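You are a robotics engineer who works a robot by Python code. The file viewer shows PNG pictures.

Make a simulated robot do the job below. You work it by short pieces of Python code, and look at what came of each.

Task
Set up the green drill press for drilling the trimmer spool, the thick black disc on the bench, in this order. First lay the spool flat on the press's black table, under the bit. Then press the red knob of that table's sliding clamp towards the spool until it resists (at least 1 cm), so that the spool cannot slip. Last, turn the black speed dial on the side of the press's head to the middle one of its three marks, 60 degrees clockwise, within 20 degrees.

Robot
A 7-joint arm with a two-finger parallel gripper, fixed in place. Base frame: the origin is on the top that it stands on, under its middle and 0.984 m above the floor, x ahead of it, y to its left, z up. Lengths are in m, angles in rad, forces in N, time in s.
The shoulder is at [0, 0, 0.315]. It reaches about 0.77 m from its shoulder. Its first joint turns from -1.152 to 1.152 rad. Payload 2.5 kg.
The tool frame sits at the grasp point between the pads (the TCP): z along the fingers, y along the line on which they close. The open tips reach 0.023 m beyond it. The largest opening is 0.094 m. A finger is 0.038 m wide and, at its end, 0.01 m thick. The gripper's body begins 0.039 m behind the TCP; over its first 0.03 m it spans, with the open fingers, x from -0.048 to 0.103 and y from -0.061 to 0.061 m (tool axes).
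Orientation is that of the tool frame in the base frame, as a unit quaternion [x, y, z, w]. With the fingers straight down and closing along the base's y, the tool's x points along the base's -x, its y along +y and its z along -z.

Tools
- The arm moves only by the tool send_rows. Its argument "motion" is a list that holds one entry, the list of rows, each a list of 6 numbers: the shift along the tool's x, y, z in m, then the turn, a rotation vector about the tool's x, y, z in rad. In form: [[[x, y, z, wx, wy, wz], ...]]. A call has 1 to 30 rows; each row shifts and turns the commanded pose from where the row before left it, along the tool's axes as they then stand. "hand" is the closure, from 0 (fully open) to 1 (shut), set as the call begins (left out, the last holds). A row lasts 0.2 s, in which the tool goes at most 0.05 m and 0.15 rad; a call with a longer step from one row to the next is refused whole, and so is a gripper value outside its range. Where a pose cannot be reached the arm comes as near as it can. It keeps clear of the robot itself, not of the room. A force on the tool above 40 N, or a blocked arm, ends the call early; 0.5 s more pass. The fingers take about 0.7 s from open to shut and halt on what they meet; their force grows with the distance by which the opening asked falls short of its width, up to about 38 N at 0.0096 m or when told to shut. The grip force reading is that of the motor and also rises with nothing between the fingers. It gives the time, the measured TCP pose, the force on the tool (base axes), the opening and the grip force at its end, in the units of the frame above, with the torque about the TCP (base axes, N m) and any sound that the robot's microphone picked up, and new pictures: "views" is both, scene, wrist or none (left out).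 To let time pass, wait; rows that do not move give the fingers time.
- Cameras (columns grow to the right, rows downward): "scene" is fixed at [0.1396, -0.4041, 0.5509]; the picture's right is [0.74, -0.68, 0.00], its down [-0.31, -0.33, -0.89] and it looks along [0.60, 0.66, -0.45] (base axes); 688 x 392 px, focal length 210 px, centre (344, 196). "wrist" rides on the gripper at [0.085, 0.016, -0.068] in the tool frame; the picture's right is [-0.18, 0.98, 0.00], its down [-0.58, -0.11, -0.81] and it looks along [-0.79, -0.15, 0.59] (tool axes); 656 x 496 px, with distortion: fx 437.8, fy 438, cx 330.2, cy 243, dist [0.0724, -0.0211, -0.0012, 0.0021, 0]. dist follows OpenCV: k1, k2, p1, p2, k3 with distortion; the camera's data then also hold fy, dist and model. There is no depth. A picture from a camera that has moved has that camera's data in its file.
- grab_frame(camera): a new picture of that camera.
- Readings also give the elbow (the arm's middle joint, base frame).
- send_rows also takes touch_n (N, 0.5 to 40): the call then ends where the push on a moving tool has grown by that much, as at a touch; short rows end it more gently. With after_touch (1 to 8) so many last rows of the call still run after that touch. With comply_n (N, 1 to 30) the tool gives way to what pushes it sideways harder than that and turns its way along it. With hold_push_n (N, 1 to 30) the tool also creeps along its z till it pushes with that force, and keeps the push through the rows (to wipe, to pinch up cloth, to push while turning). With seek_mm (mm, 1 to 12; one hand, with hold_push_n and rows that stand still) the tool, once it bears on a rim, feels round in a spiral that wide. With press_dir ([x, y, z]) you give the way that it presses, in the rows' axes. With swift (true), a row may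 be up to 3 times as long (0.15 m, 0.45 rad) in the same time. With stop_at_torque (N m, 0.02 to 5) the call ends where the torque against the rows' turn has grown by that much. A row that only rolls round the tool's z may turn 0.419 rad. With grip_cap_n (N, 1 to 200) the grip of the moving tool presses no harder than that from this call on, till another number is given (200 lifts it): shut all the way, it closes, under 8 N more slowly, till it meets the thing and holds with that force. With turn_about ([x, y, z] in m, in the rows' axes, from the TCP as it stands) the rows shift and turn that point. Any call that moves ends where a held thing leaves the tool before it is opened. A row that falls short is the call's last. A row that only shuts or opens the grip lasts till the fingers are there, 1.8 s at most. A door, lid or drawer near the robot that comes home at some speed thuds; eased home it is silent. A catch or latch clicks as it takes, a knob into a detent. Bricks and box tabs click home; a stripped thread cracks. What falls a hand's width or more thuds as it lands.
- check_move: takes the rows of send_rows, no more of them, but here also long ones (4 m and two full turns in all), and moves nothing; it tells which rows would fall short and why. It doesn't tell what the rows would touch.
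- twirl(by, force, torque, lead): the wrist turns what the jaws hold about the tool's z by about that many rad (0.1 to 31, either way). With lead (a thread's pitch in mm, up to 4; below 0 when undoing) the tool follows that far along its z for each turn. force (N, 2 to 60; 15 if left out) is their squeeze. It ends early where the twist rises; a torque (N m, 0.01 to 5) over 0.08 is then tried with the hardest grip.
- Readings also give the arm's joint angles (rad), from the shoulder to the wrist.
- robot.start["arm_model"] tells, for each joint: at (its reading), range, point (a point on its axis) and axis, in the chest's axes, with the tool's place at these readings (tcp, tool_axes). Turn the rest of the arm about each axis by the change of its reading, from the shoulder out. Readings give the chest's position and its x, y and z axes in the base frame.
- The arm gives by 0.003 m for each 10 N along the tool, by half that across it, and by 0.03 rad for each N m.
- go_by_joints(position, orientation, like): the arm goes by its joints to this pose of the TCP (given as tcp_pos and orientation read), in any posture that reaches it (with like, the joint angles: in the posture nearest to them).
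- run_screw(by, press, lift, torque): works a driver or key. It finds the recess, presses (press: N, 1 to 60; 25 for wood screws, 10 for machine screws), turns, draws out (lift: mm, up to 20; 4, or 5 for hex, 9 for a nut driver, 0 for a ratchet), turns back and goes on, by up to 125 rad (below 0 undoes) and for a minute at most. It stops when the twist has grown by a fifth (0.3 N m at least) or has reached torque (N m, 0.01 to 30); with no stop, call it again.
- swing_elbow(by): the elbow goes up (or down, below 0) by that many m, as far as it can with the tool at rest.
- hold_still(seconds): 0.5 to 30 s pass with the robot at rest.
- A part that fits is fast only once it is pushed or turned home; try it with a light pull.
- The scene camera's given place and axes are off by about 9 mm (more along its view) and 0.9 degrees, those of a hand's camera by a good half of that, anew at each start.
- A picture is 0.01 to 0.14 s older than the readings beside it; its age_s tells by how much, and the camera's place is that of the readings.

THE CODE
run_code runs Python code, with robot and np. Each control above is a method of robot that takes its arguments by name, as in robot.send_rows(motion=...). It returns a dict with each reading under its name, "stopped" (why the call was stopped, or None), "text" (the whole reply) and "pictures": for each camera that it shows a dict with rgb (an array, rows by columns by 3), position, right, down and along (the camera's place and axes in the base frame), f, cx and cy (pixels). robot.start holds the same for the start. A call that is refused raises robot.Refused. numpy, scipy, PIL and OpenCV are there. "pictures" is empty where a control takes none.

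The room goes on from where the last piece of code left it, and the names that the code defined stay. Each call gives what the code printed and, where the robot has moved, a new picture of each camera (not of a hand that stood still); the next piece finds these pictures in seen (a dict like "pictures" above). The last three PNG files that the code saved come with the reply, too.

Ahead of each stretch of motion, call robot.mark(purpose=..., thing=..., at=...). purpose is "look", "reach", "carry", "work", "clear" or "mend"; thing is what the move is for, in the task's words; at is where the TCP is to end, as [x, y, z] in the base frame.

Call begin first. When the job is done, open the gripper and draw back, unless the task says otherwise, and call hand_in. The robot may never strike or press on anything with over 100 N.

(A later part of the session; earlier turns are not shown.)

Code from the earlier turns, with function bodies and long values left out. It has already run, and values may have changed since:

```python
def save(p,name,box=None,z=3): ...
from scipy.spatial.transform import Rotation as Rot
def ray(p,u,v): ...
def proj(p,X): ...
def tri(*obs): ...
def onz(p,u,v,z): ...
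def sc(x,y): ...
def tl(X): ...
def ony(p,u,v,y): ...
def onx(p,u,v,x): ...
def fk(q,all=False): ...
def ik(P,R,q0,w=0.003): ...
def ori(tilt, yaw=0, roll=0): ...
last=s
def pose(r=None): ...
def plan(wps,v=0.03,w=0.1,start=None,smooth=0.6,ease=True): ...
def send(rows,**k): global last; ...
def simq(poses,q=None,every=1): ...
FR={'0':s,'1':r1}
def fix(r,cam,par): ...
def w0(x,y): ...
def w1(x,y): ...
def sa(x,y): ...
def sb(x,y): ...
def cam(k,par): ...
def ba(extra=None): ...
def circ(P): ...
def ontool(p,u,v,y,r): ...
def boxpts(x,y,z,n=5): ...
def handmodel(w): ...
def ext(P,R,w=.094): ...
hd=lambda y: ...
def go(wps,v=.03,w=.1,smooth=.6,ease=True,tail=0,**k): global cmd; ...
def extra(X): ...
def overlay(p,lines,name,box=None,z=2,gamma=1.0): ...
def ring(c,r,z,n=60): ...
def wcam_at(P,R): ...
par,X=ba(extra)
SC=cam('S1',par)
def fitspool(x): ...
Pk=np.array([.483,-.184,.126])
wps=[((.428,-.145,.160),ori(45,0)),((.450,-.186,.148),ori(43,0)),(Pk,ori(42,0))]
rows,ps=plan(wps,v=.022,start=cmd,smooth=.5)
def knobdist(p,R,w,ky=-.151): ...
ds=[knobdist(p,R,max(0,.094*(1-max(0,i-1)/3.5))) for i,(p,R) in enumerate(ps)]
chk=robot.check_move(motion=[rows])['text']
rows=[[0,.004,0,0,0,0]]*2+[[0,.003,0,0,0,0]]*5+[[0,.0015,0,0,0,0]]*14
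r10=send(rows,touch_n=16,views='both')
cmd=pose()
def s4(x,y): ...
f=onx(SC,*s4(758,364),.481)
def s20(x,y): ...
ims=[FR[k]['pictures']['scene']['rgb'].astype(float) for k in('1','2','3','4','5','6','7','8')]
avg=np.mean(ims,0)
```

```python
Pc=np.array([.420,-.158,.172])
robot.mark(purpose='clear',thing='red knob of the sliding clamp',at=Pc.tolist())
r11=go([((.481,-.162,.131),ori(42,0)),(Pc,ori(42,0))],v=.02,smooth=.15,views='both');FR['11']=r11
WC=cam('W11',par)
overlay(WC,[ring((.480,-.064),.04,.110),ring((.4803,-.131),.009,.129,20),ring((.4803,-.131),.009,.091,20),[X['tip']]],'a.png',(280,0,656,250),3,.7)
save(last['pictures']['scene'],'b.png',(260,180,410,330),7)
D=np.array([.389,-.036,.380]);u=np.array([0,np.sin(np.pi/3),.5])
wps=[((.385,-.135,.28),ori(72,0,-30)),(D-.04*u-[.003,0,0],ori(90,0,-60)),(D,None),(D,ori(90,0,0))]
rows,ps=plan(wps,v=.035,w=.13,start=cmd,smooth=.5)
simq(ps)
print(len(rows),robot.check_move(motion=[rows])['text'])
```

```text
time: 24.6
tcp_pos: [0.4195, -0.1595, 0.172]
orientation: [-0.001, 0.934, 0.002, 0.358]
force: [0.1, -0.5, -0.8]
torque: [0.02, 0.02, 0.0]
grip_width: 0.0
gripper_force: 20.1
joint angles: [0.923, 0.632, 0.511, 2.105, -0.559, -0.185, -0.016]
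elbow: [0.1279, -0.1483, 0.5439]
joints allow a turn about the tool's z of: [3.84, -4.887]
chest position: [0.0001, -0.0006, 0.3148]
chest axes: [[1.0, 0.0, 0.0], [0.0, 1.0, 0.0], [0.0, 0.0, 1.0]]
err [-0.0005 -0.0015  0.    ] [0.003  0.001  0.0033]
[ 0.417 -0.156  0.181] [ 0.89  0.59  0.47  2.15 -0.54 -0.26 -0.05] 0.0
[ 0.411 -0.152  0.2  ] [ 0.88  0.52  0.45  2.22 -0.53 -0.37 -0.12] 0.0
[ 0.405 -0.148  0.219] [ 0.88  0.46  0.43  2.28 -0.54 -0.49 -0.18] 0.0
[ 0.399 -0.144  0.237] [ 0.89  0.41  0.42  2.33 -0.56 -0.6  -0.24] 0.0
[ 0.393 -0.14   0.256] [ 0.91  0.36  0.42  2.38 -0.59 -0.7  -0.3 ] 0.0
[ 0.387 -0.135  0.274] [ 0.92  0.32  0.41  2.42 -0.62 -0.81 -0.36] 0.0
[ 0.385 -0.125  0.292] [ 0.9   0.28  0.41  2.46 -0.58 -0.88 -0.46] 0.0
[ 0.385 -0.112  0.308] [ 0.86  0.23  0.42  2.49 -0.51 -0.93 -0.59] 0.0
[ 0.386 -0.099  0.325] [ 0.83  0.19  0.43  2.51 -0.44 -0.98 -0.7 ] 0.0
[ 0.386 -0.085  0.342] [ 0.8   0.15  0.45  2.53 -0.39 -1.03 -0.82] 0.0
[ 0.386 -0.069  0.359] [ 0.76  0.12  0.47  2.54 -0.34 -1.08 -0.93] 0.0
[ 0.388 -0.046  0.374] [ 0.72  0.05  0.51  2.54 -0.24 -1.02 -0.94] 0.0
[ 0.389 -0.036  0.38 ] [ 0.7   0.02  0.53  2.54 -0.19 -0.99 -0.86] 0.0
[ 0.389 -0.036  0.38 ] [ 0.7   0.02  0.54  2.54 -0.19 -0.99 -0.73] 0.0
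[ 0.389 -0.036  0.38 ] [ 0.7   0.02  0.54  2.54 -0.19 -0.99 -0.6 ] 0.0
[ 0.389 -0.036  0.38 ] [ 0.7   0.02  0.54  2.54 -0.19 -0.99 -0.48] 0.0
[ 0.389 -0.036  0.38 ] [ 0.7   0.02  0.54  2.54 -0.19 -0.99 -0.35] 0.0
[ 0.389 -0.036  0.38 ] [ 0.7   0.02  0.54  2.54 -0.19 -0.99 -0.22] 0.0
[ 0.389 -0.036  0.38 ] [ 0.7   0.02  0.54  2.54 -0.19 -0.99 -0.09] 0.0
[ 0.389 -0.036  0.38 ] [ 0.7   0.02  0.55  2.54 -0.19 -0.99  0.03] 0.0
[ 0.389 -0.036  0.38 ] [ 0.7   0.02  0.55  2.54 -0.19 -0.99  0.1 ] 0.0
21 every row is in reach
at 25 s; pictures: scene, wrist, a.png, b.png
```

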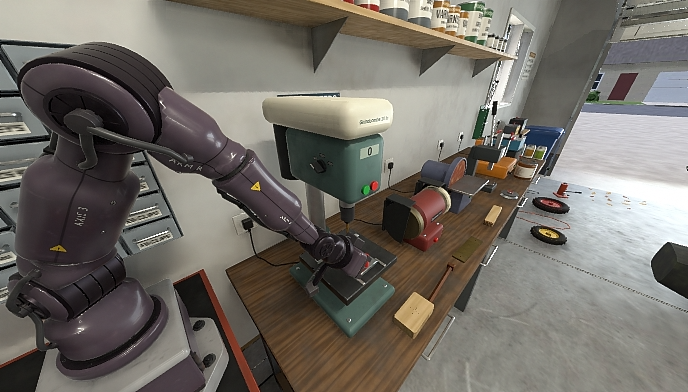

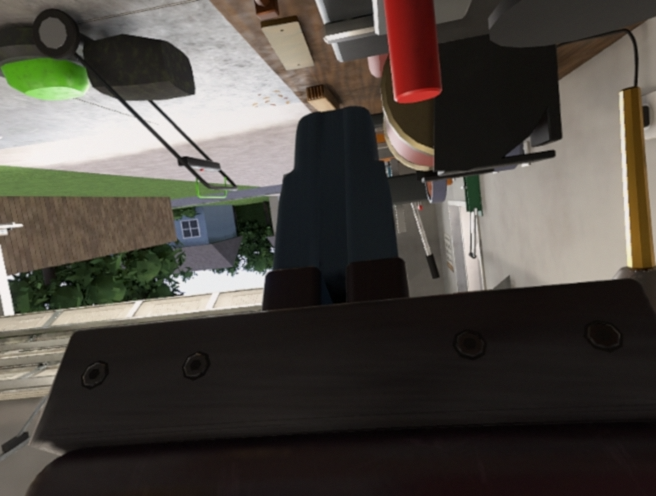

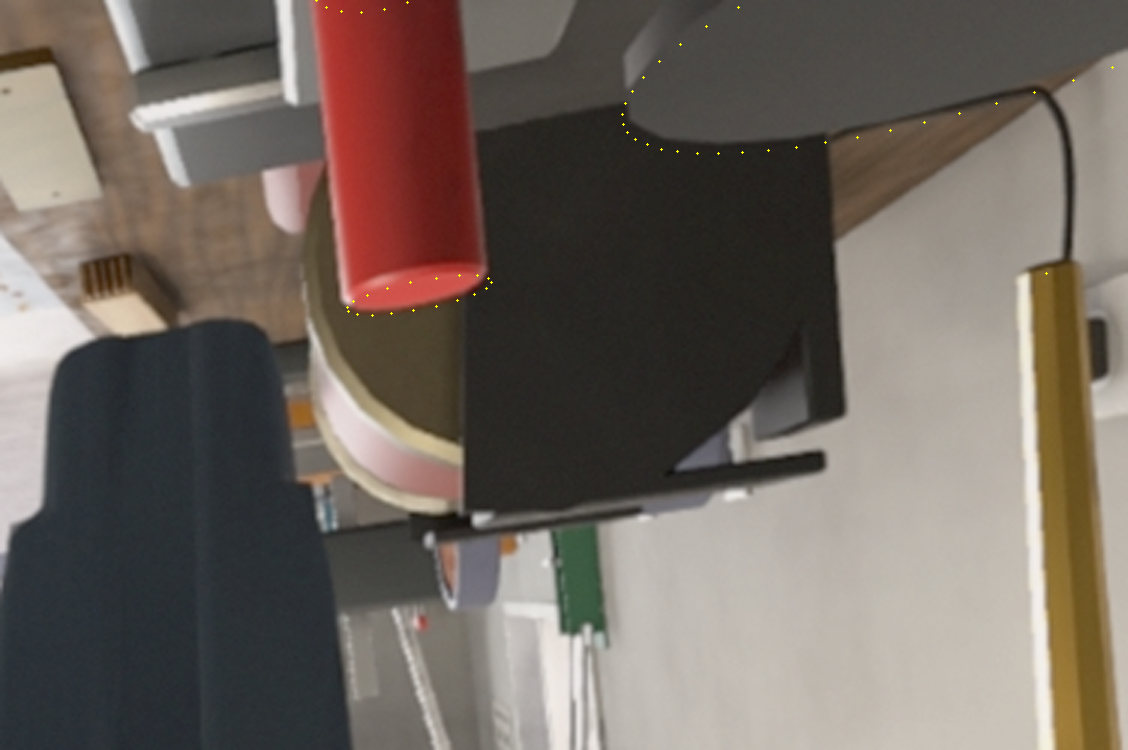

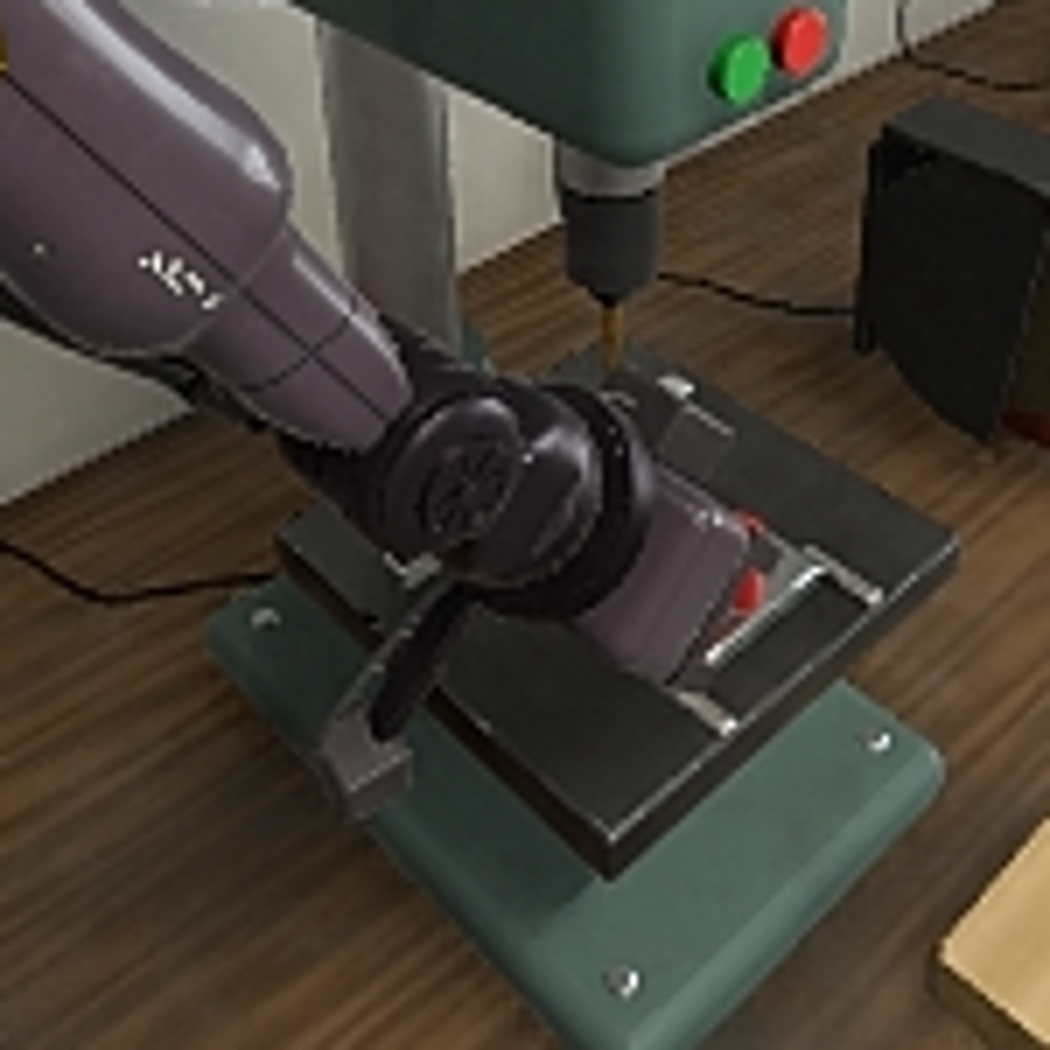

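```python
wps=[((.380,-.138,.275),ori(70,0,-32)),(D-.045*u-[.005,0,0],ori(90,0,-60))]
rows,ps=plan(wps,v=.035,w=.12,start=cmd,smooth=.5)
for p,R in ps:
    W=p+np.concatenate(list(handmodel(.055).values()))@R.T;H=W[W[:,2]>.285];print(np.round(p,3),round(H[:,0].max(),3))
chk=robot.check_move(motion=[rows])['text'];print(chk)
if 'every row' in chk:
    robot.mark(purpose='reach',thing='black speed dial',at=D.tolist())
    r12=go(wps,v=.035,w=.12,smooth=.5,hand=.45,views='both');FR['12']=r12
    save(last['pictures']['scene'],'b.png',(260,130,410,310),6)
    overlay(cam('W12',par),[],'a.png',(120,60,560,330),3,.6)
```

```text
[ 0.417 -0.156  0.18 ] 0.363
[ 0.411 -0.153  0.195] 0.372
[ 0.405 -0.15   0.211] 0.388
[ 0.399 -0.147  0.226] 0.393
[ 0.393 -0.144  0.242] 0.382
[ 0.387 -0.141  0.257] 0.406
[ 0.382 -0.137  0.273] 0.416
[ 0.381 -0.128  0.288] 0.413
[ 0.381 -0.116  0.304] 0.412
[ 0.382 -0.104  0.319] 0.411
[ 0.383 -0.093  0.334] 0.41
[ 0.384 -0.081  0.35 ] 0.408
[ 0.384 -0.075  0.358] 0.407
every row is in reach
time: 27.5
tcp_pos: [0.3835, -0.0769, 0.3567]
orientation: [-0.353, 0.615, -0.351, 0.612]
force: [0.2, 0.2, 0.4]
torque: [-0.02, -0.03, 0.0]
grip_width: 0.0519
gripper_force: 0.0
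joint angles: [0.754, 0.122, 0.419, 2.539, -0.384, -1.091, -0.911]
elbow: [0.0517, -0.0349, 0.6106]
joints allow a turn about the tool's z of: [3.84, -2.094]
chest position: [0.0001, -0.0006, 0.3148]
chest axes: [[1.0, 0.0, 0.0], [0.0, 1.0, 0.0], [0.0, 0.0, 1.0]]
err [-0.0005 -0.0019 -0.0008] [0.0054 0.0051 0.0003]
at 28 s; pictures: scene, wrist, b.png, a.png
```

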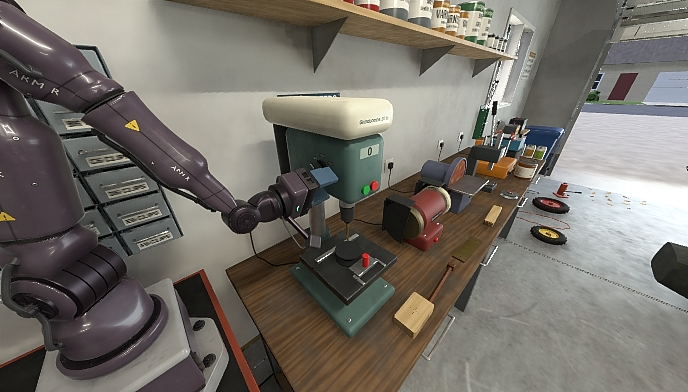

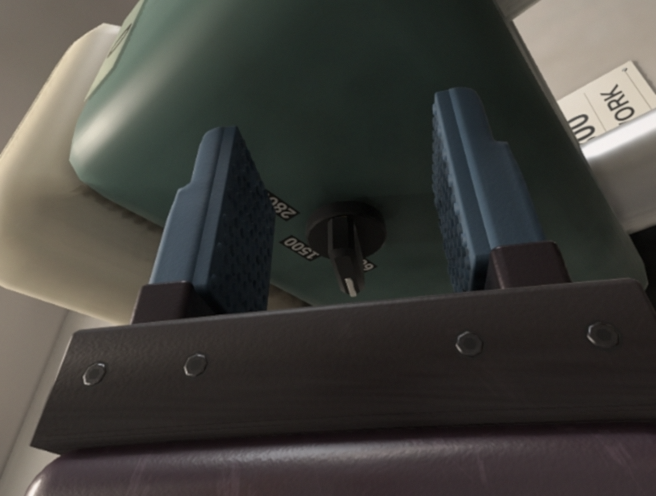

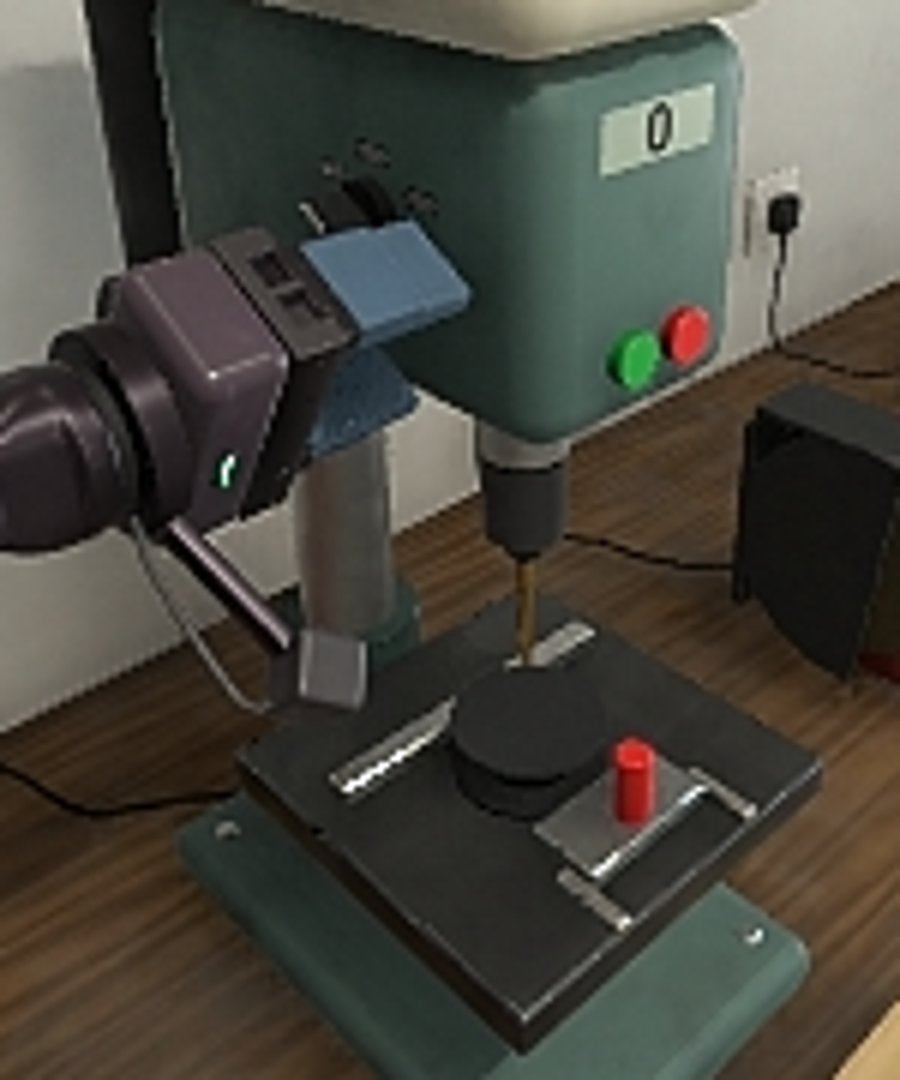

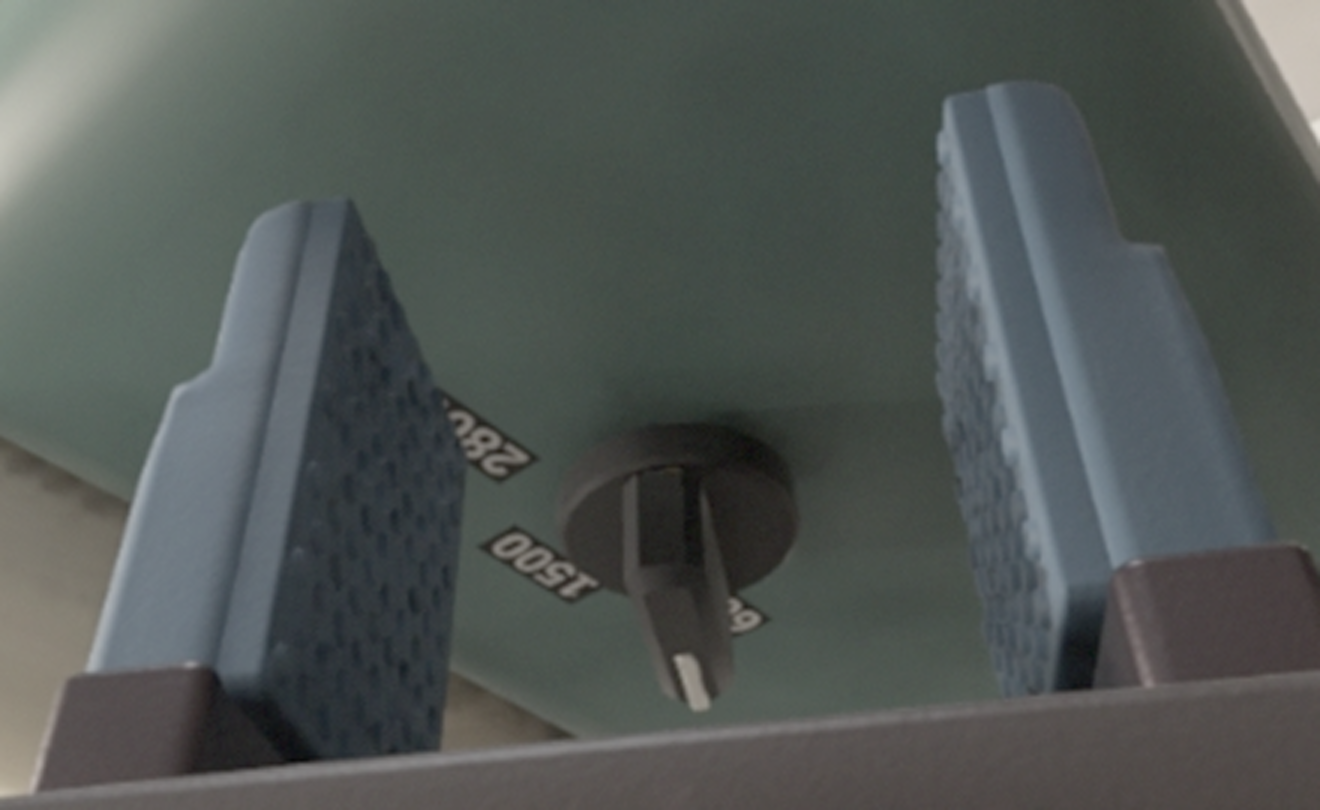

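```python
WC=cam('W12',par)
def w3(x,y):return(120+x/3,60+y/3)
pp={}
for n,a,b in[('1500',(540,408),(540,565)),('ptr out',(303,580),(701,708)),('ptr in',(380,668),(684,656)),('2800',(700,572),(472,436)),('fin tail',(462,765),(664,578))]:
    pp[n],e=tri((SC,*s20(*a)),(WC,*w3(*b)));print(n,pp[n],e)
for xs in(.411,.414,.417):
    P=np.array([onx(WC,*w3(*a),xs) for a in[(562,535),(580,500),(620,475),(730,468),(780,490),(799,520),(785,558),(745,587),(620,594),(580,573)]])
    print(xs,circ(P[:,1:]))
for xs in(.390,.393,.396):print(xs,[onx(WC,*w3(*a),xs) for a in[(664,578),(684,656),(701,708)]])
overlay(WC,[],'a.png',(290,185,400,305),9,.5)
```

```text
1500 [ 0.4205 -0.0398  0.4098] [0.0013, 0.0013]
ptr out [ 0.3958 -0.026   0.392 ] [0.0015, 0.0015]
ptr in [ 0.3957 -0.039   0.3847] [0.0008, 0.0008]
2800 [ 0.4209 -0.0662  0.3964] [0.0008, 0.0008]
fin tail [ 0.3964 -0.0526  0.3764] [0.0009, 0.0009]
0.411 (array([-0.0434,  0.3814]), np.float64(0.014889591860815631), np.float64(0.00025296586791438805))
0.414 (array([-0.0403,  0.3839]), np.float64(0.015334136486699724), np.float64(0.0002605184333686173))
0.417 (array([-0.0371,  0.3864]), np.float64(0.015778681112598423), np.float64(0.00026807099882282287))
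0.39 [array([ 0.39  , -0.0611,  0.3699]), array([ 0.39  , -0.0476,  0.3782]), array([ 0.39  , -0.0368,  0.3843])]
0.393 [array([ 0.393 , -0.0578,  0.3726]), array([ 0.393 , -0.0437,  0.3812]), array([ 0.393 , -0.0326,  0.3875])]
0.396 [array([ 0.396 , -0.0544,  0.3753]), array([ 0.396 , -0.0399,  0.3842]), array([ 0.396 , -0.0283,  0.3908])]
at 28 s; pictures: a.png
```

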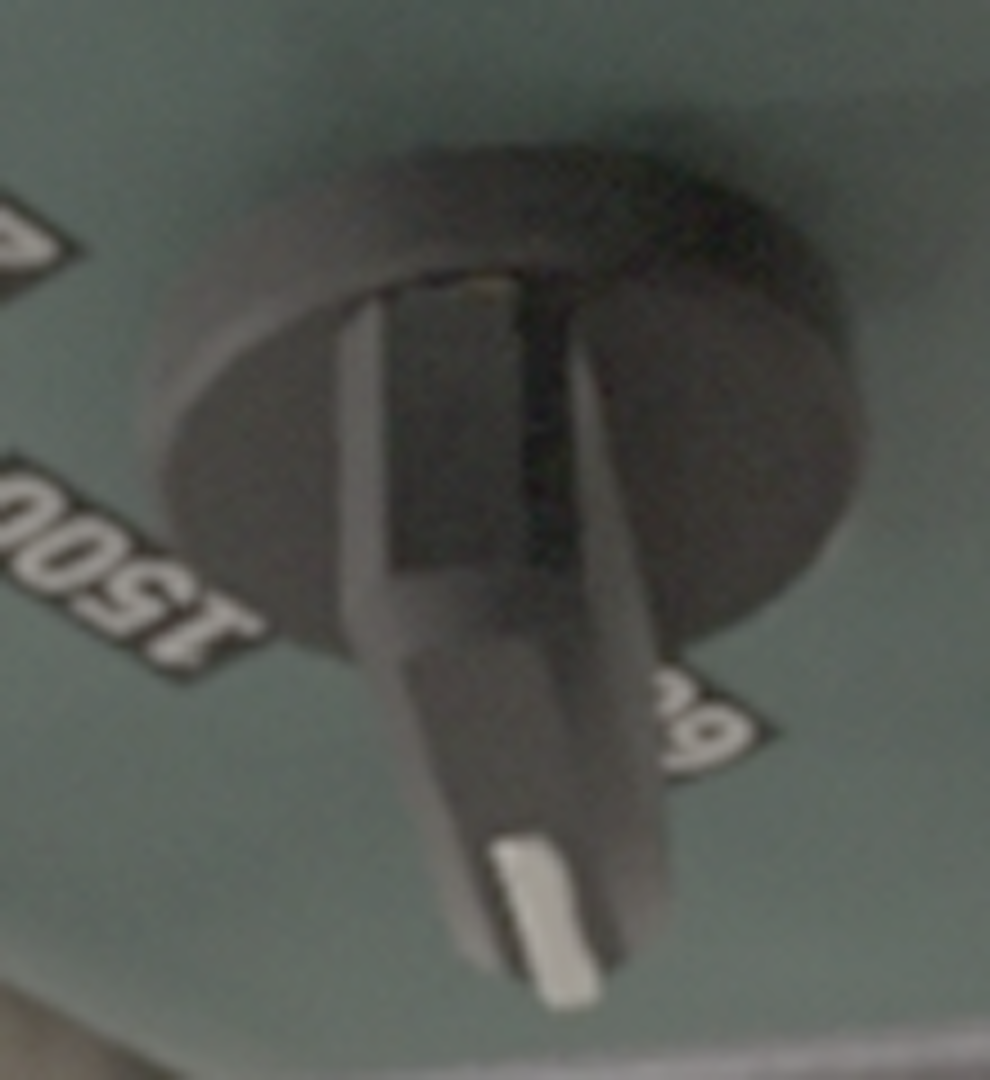

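```python
D=np.array([.3875,-.0412,.384])
rows,ps=plan([(D,ori(90,0,-60)),(D,ori(90,0,0))],v=.016,start=cmd,smooth=0)
chk=robot.check_move(motion=[rows])['text'];print(chk)
if 'every row' in chk:
    r13=go([(D,ori(90,0,-60))],v=.016,hand=.68,views='both');FR['13']=r13
    WC=cam('W13',par)
    a=np.linspace(0,2*np.pi,40)
    overlay(WC,[np.c_[np.full(40,.4135),-.041+.0152*np.cos(a),.3835+.0152*np.sin(a)],[[.396,-.0399,.3842],[.396,-.0283,.3908]]],'a.png',(200,60,500,320),4,.55)
    e=pose()[1].T@(pose()[0]-D);print('tool err',e)
    if not r13['stopped'] and abs(e[1])<.0015 and np.linalg.norm(r13['force'])<2.5:
        r14=send([[0.]*6]*3,hand=1,grip_cap_n=20,views='both');FR['14']=r14
```

```text
every row is in reach
time: 28.7
tcp_pos: [0.3859, -0.043, 0.3836]
orientation: [-0.353, 0.615, -0.351, 0.612]
force: [-0.1, -1.3, 1.1]
torque: [0.01, -0.01, 0.03]
grip_width: 0.03
gripper_force: 0.0
joint angles: [0.675, -0.009, 0.482, 2.538, -0.237, -0.969, -0.901]
elbow: [0.0248, -0.002, 0.616]
joints allow a turn about the tool's z of: [3.84, -2.094]
chest position: [0.0001, -0.0006, 0.3148]
chest axes: [[1.0, 0.0, 0.0], [0.0, 1.0, 0.0], [0.0, 0.0, 1.0]]
err [-0.0016 -0.0018 -0.0004] [0.0054 0.0051 0.0003]
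tool err [ 0.0018 -0.0006 -0.0016]
time: 30.5
tcp_pos: [0.386, -0.0433, 0.3841]
orientation: [-0.352, 0.614, -0.352, 0.613]
force: [-0.3, -0.2, 2.6]
mean force: [-0.06, -0.21, 1.53]
torque: [0.02, -0.02, -0.03]
grip_width: 0.0094
gripper_force: 24.0
joint angles: [0.675, -0.009, 0.482, 2.539, -0.234, -0.974, -0.902]
elbow: [0.0248, -0.002, 0.616]
joints allow a turn about the tool's z of: [3.84, -2.094]
chest position: [0.0001, -0.0006, 0.3148]
chest axes: [[1.0, 0.0, 0.0], [0.0, 1.0, 0.0], [0.0, 0.0, 1.0]]
at 31 s; pictures: scene, wrist, a.png
```

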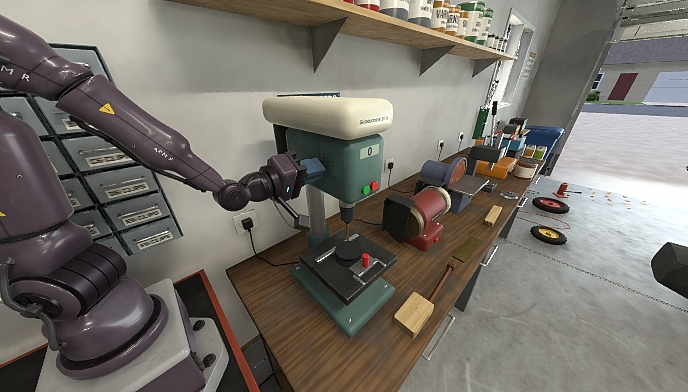

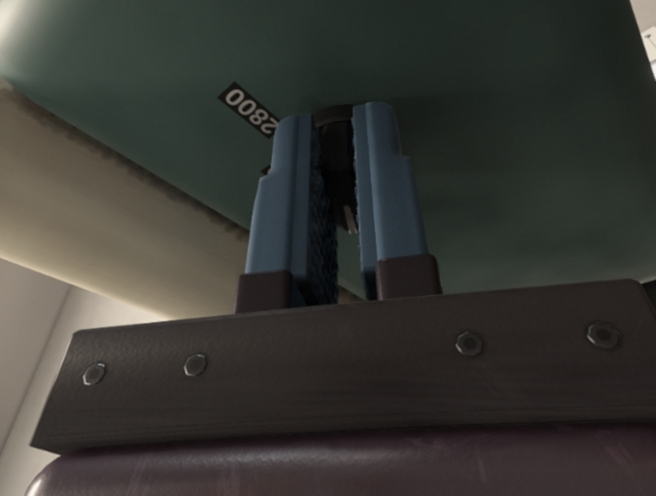

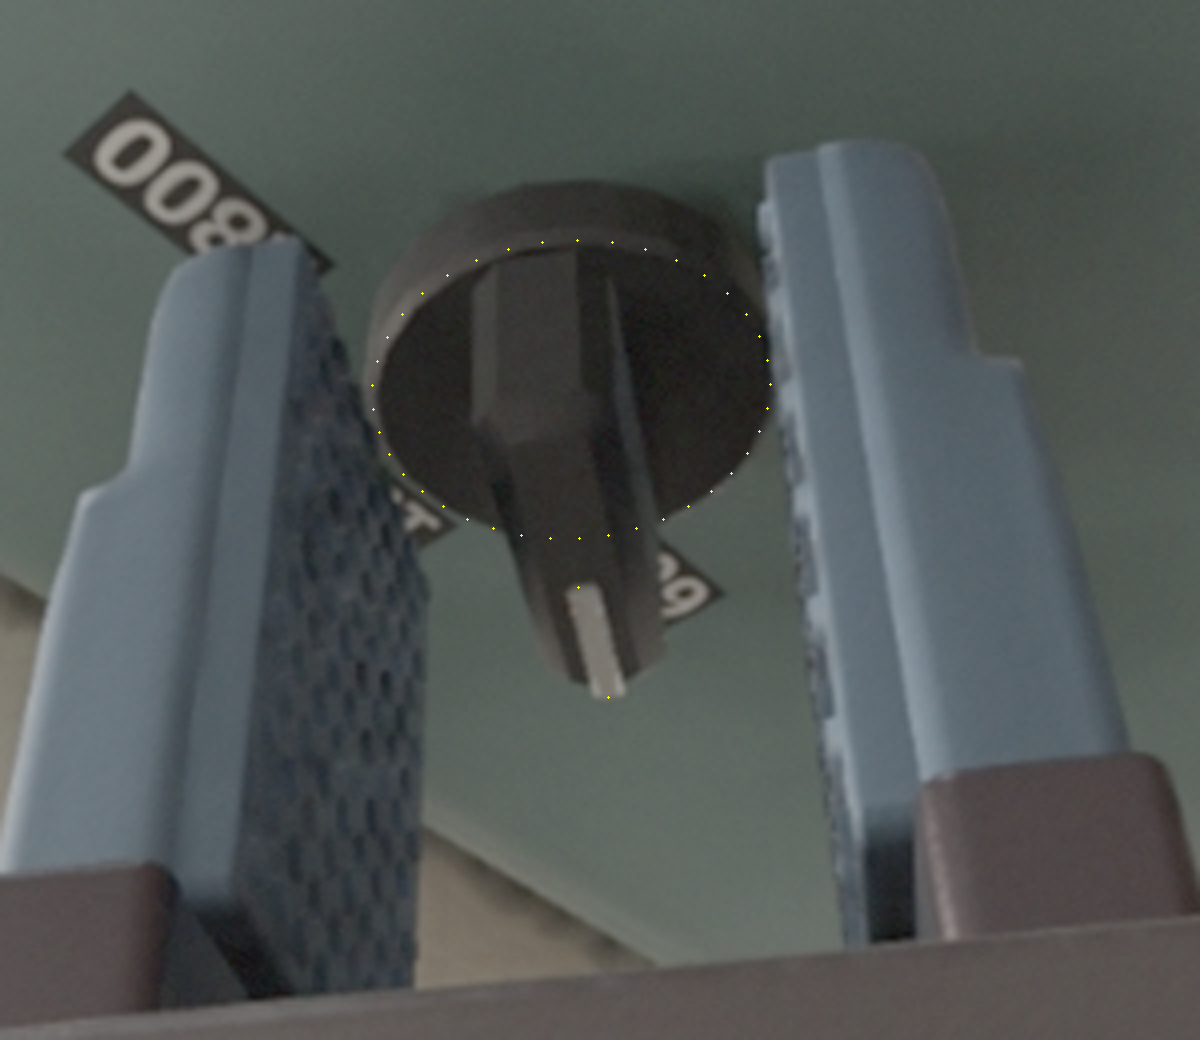

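```python
robot.mark(purpose='work',thing='black speed dial',at=D.tolist())
wt=np.array([.5]+[1]*7+[.5]);wt=wt/wt.sum()*np.radians(60)
r15=send([[0,0,0,0,0,float(a)] for a in wt],turn_about=[-.0015,0,0],stop_at_torque=1.0,views='both');FR['15']=r15
overlay(cam('W15',par),[],'a.png',(200,60,500,320),4,.55)
print(Rot.from_matrix(ori(90,0,0).T@pose()[1]).as_rotvec(degrees=True))
```

```text
time: 32.7
tcp_pos: [0.3872, -0.0396, 0.3825]
orientation: [0.002, 0.707, 0.003, 0.707]
force: [2.4, 2.8, 1.6]
torque: [-0.05, 0.09, -0.04]
grip_width: 0.0094
gripper_force: 24.9
joint angles: [0.642, -0.003, 0.457, 2.541, -0.225, -0.979, 0.136]
elbow: [0.023, -0.0051, 0.6145]
joints allow a turn about the tool's z of: [2.793, -3.142]
chest position: [0.0001, -0.0006, 0.3148]
chest axes: [[1.0, 0.0, 0.0], [0.0, 1.0, 0.0], [0.0, 0.0, 1.0]]
heard: click
[-0.081  -0.      0.4052]
at 33 s; pictures: scene, wrist, a.png
```

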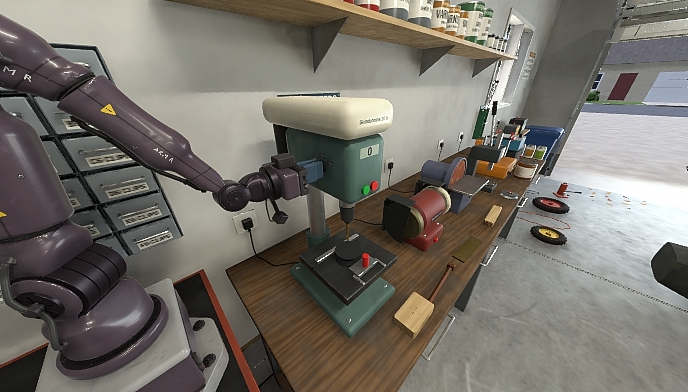

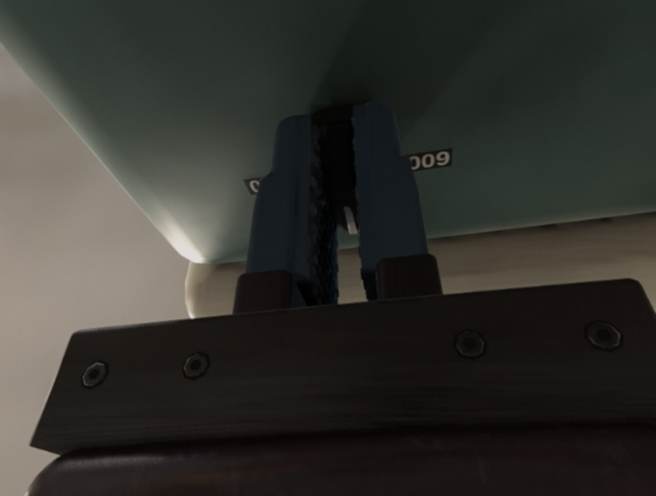

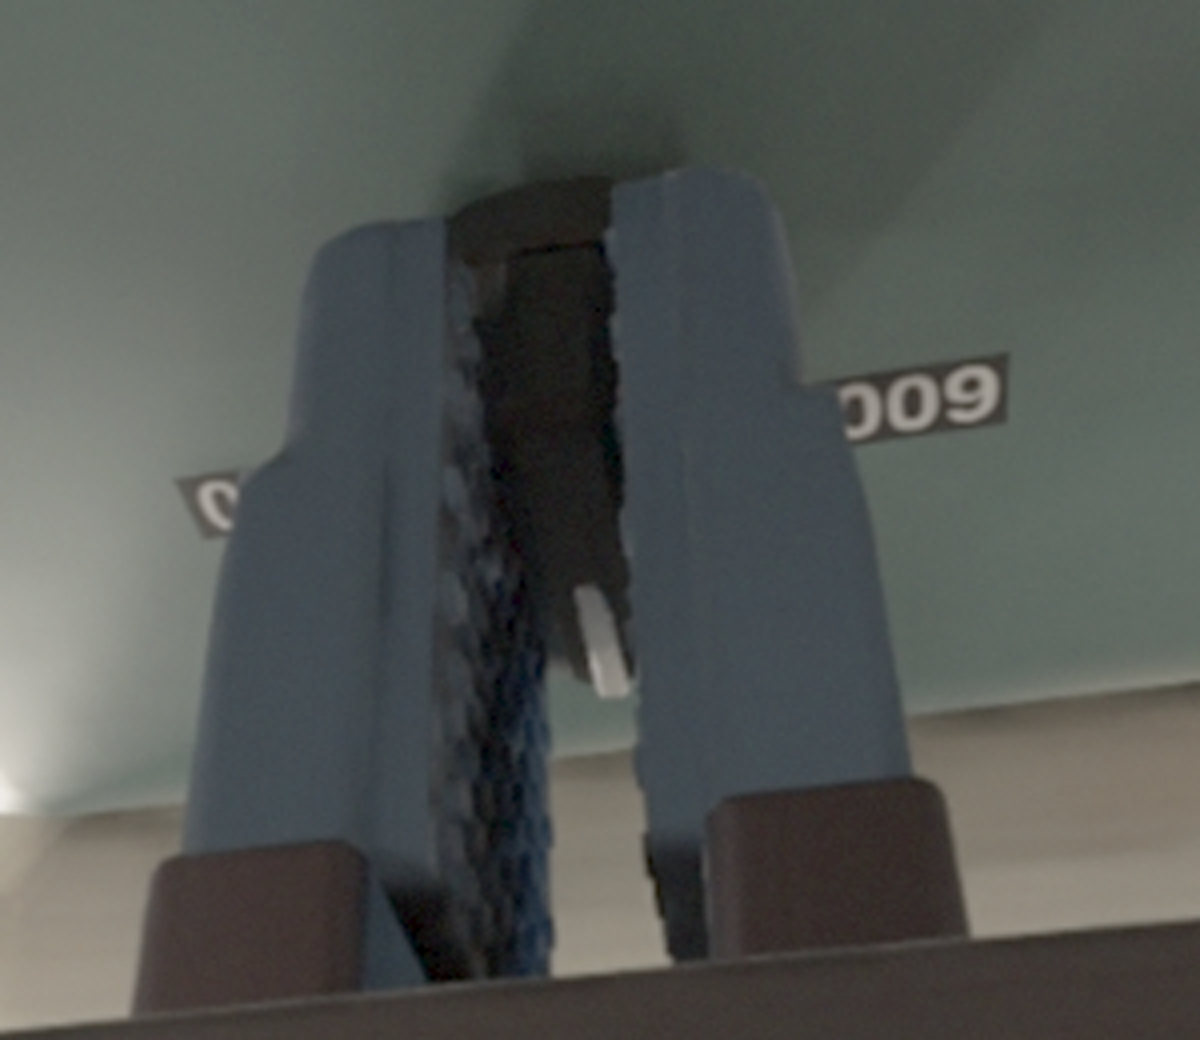

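```python
cmd=pose()
Pe=np.array([.30,-.045,.45])
rows,ps=plan([(Pe,ori(55,0))],v=.03,w=.11,start=cmd)
simq(ps)
chk=robot.check_move(motion=[rows])['text'];print(chk)
if 'every row' in chk:
    robot.mark(purpose='clear',thing='black speed dial',at=Pe.tolist())
    r16=send([[0.]*6]*2+rows,hand=0,views='both');FR['16']=r16
    SE=cam('S16',par)
    overlay(SE,[[[.396,-.040,.384],[.396,-.040,.398]]],'a.png',(295,135,345,185),18,.55)
    overlay(SE,[ring((.480,-.064),.04,.111,30),[[.4803,-.1518,.1306],[.4803,-.131,.1306],[.481,-.0596,.111]]],'b.png',(295,205,405,310),9,.6)
```

```text
[ 0.38  -0.04   0.388] [ 0.64 -0.08  0.44  2.55 -0.27 -0.88  0.2 ] 0.0
[ 0.365 -0.041  0.399] [ 0.62 -0.22  0.38  2.54 -0.42 -0.67  0.39] 0.0
[ 0.351 -0.042  0.411] [ 0.52 -0.33  0.25  2.52 -0.67 -0.48  0.63] 0.0
[ 0.336 -0.043  0.422] [ 0.28 -0.41  0.04  2.48 -1.07 -0.27  0.98] 0.0001
[ 0.322 -0.044  0.433] [ 0.57 -0.5   0.23  2.43 -1.77 -0.39  1.72] 0.0001
[ 0.307 -0.045  0.444] [ 0.75 -0.57  0.31  2.37 -2.07 -0.58  2.03] 0.0
[ 0.3   -0.045  0.45 ] [ 0.81 -0.6   0.33  2.33 -2.16 -0.67  2.12] 0.0
every row is in reach
time: 35.7
tcp_pos: [0.298, -0.0454, 0.4494]
orientation: [-0.003, 0.888, 0.0, 0.46]
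force: [0.5, -0.2, 0.2]
torque: [-0.03, 0.02, -0.01]
grip_width: 0.0939
gripper_force: 0.1
joint angles: [0.648, -0.576, 0.23, 2.334, -2.285, -0.602, 2.211]
elbow: [-0.108, 0.0927, 0.5802]
joints allow a turn about the tool's z of: [1.047, -5.585]
chest position: [0.0001, -0.0006, 0.3148]
chest axes: [[1.0, 0.0, 0.0], [0.0, 1.0, 0.0], [0.0, 0.0, 1.0]]
at 36 s; pictures: scene, wrist, a.png, b.png
```

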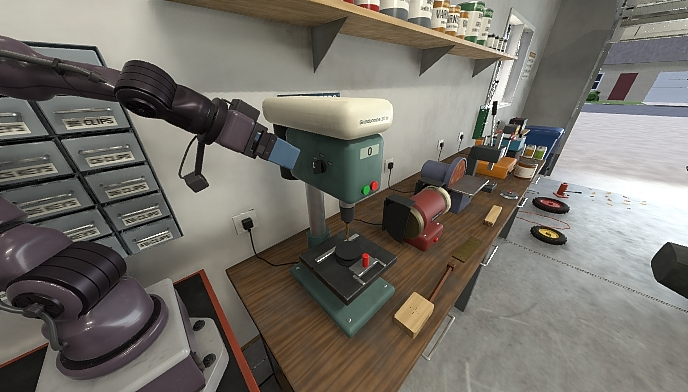

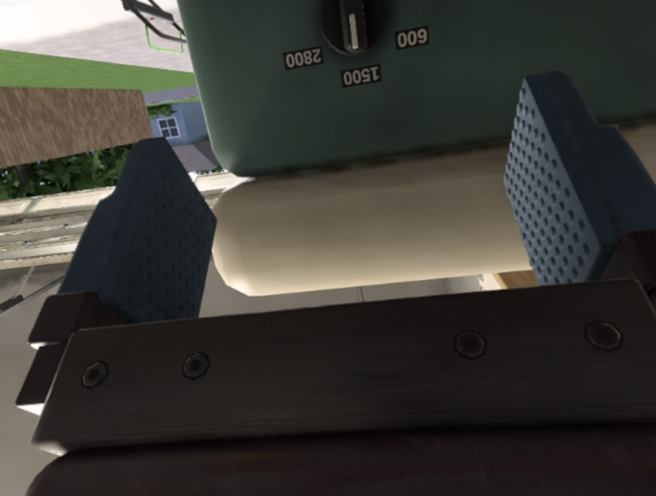

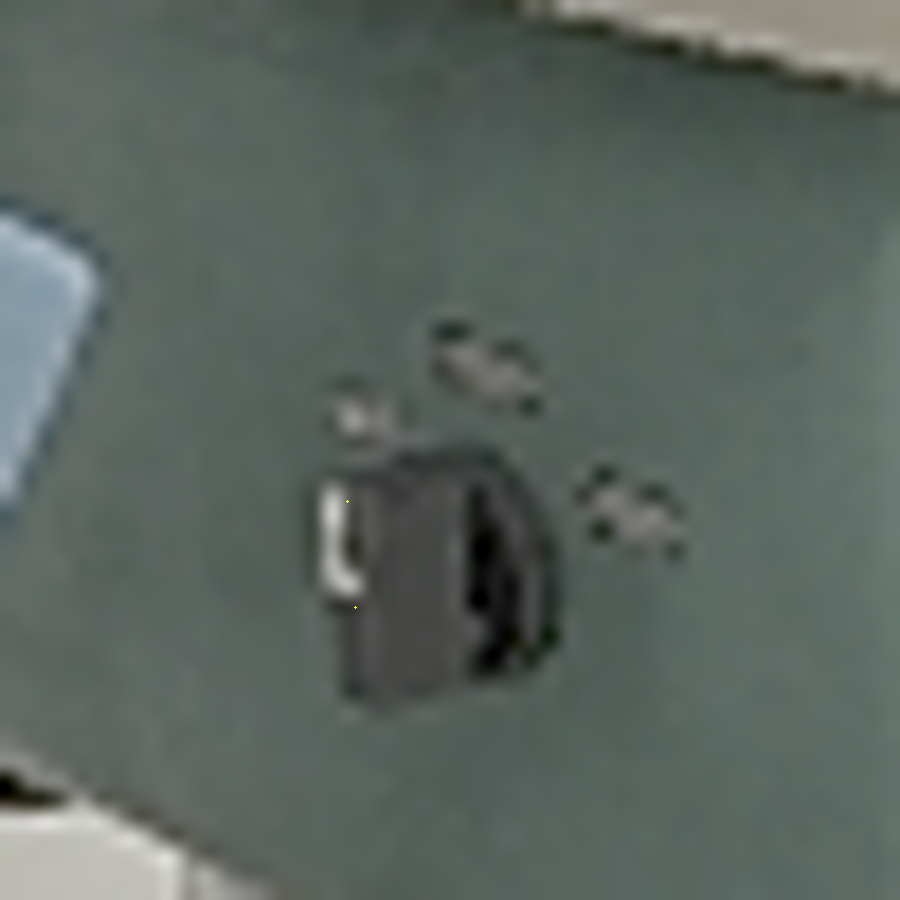

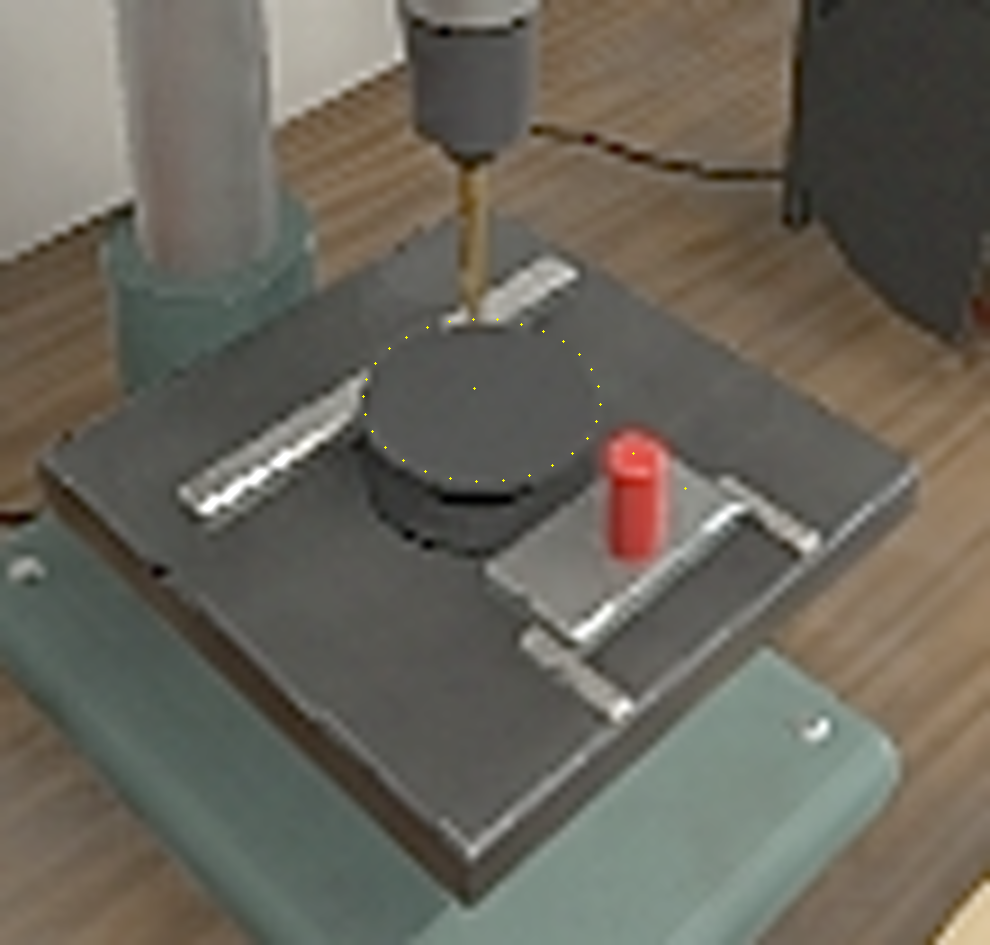

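Request:
hand_in()

```text
Handed in.
```

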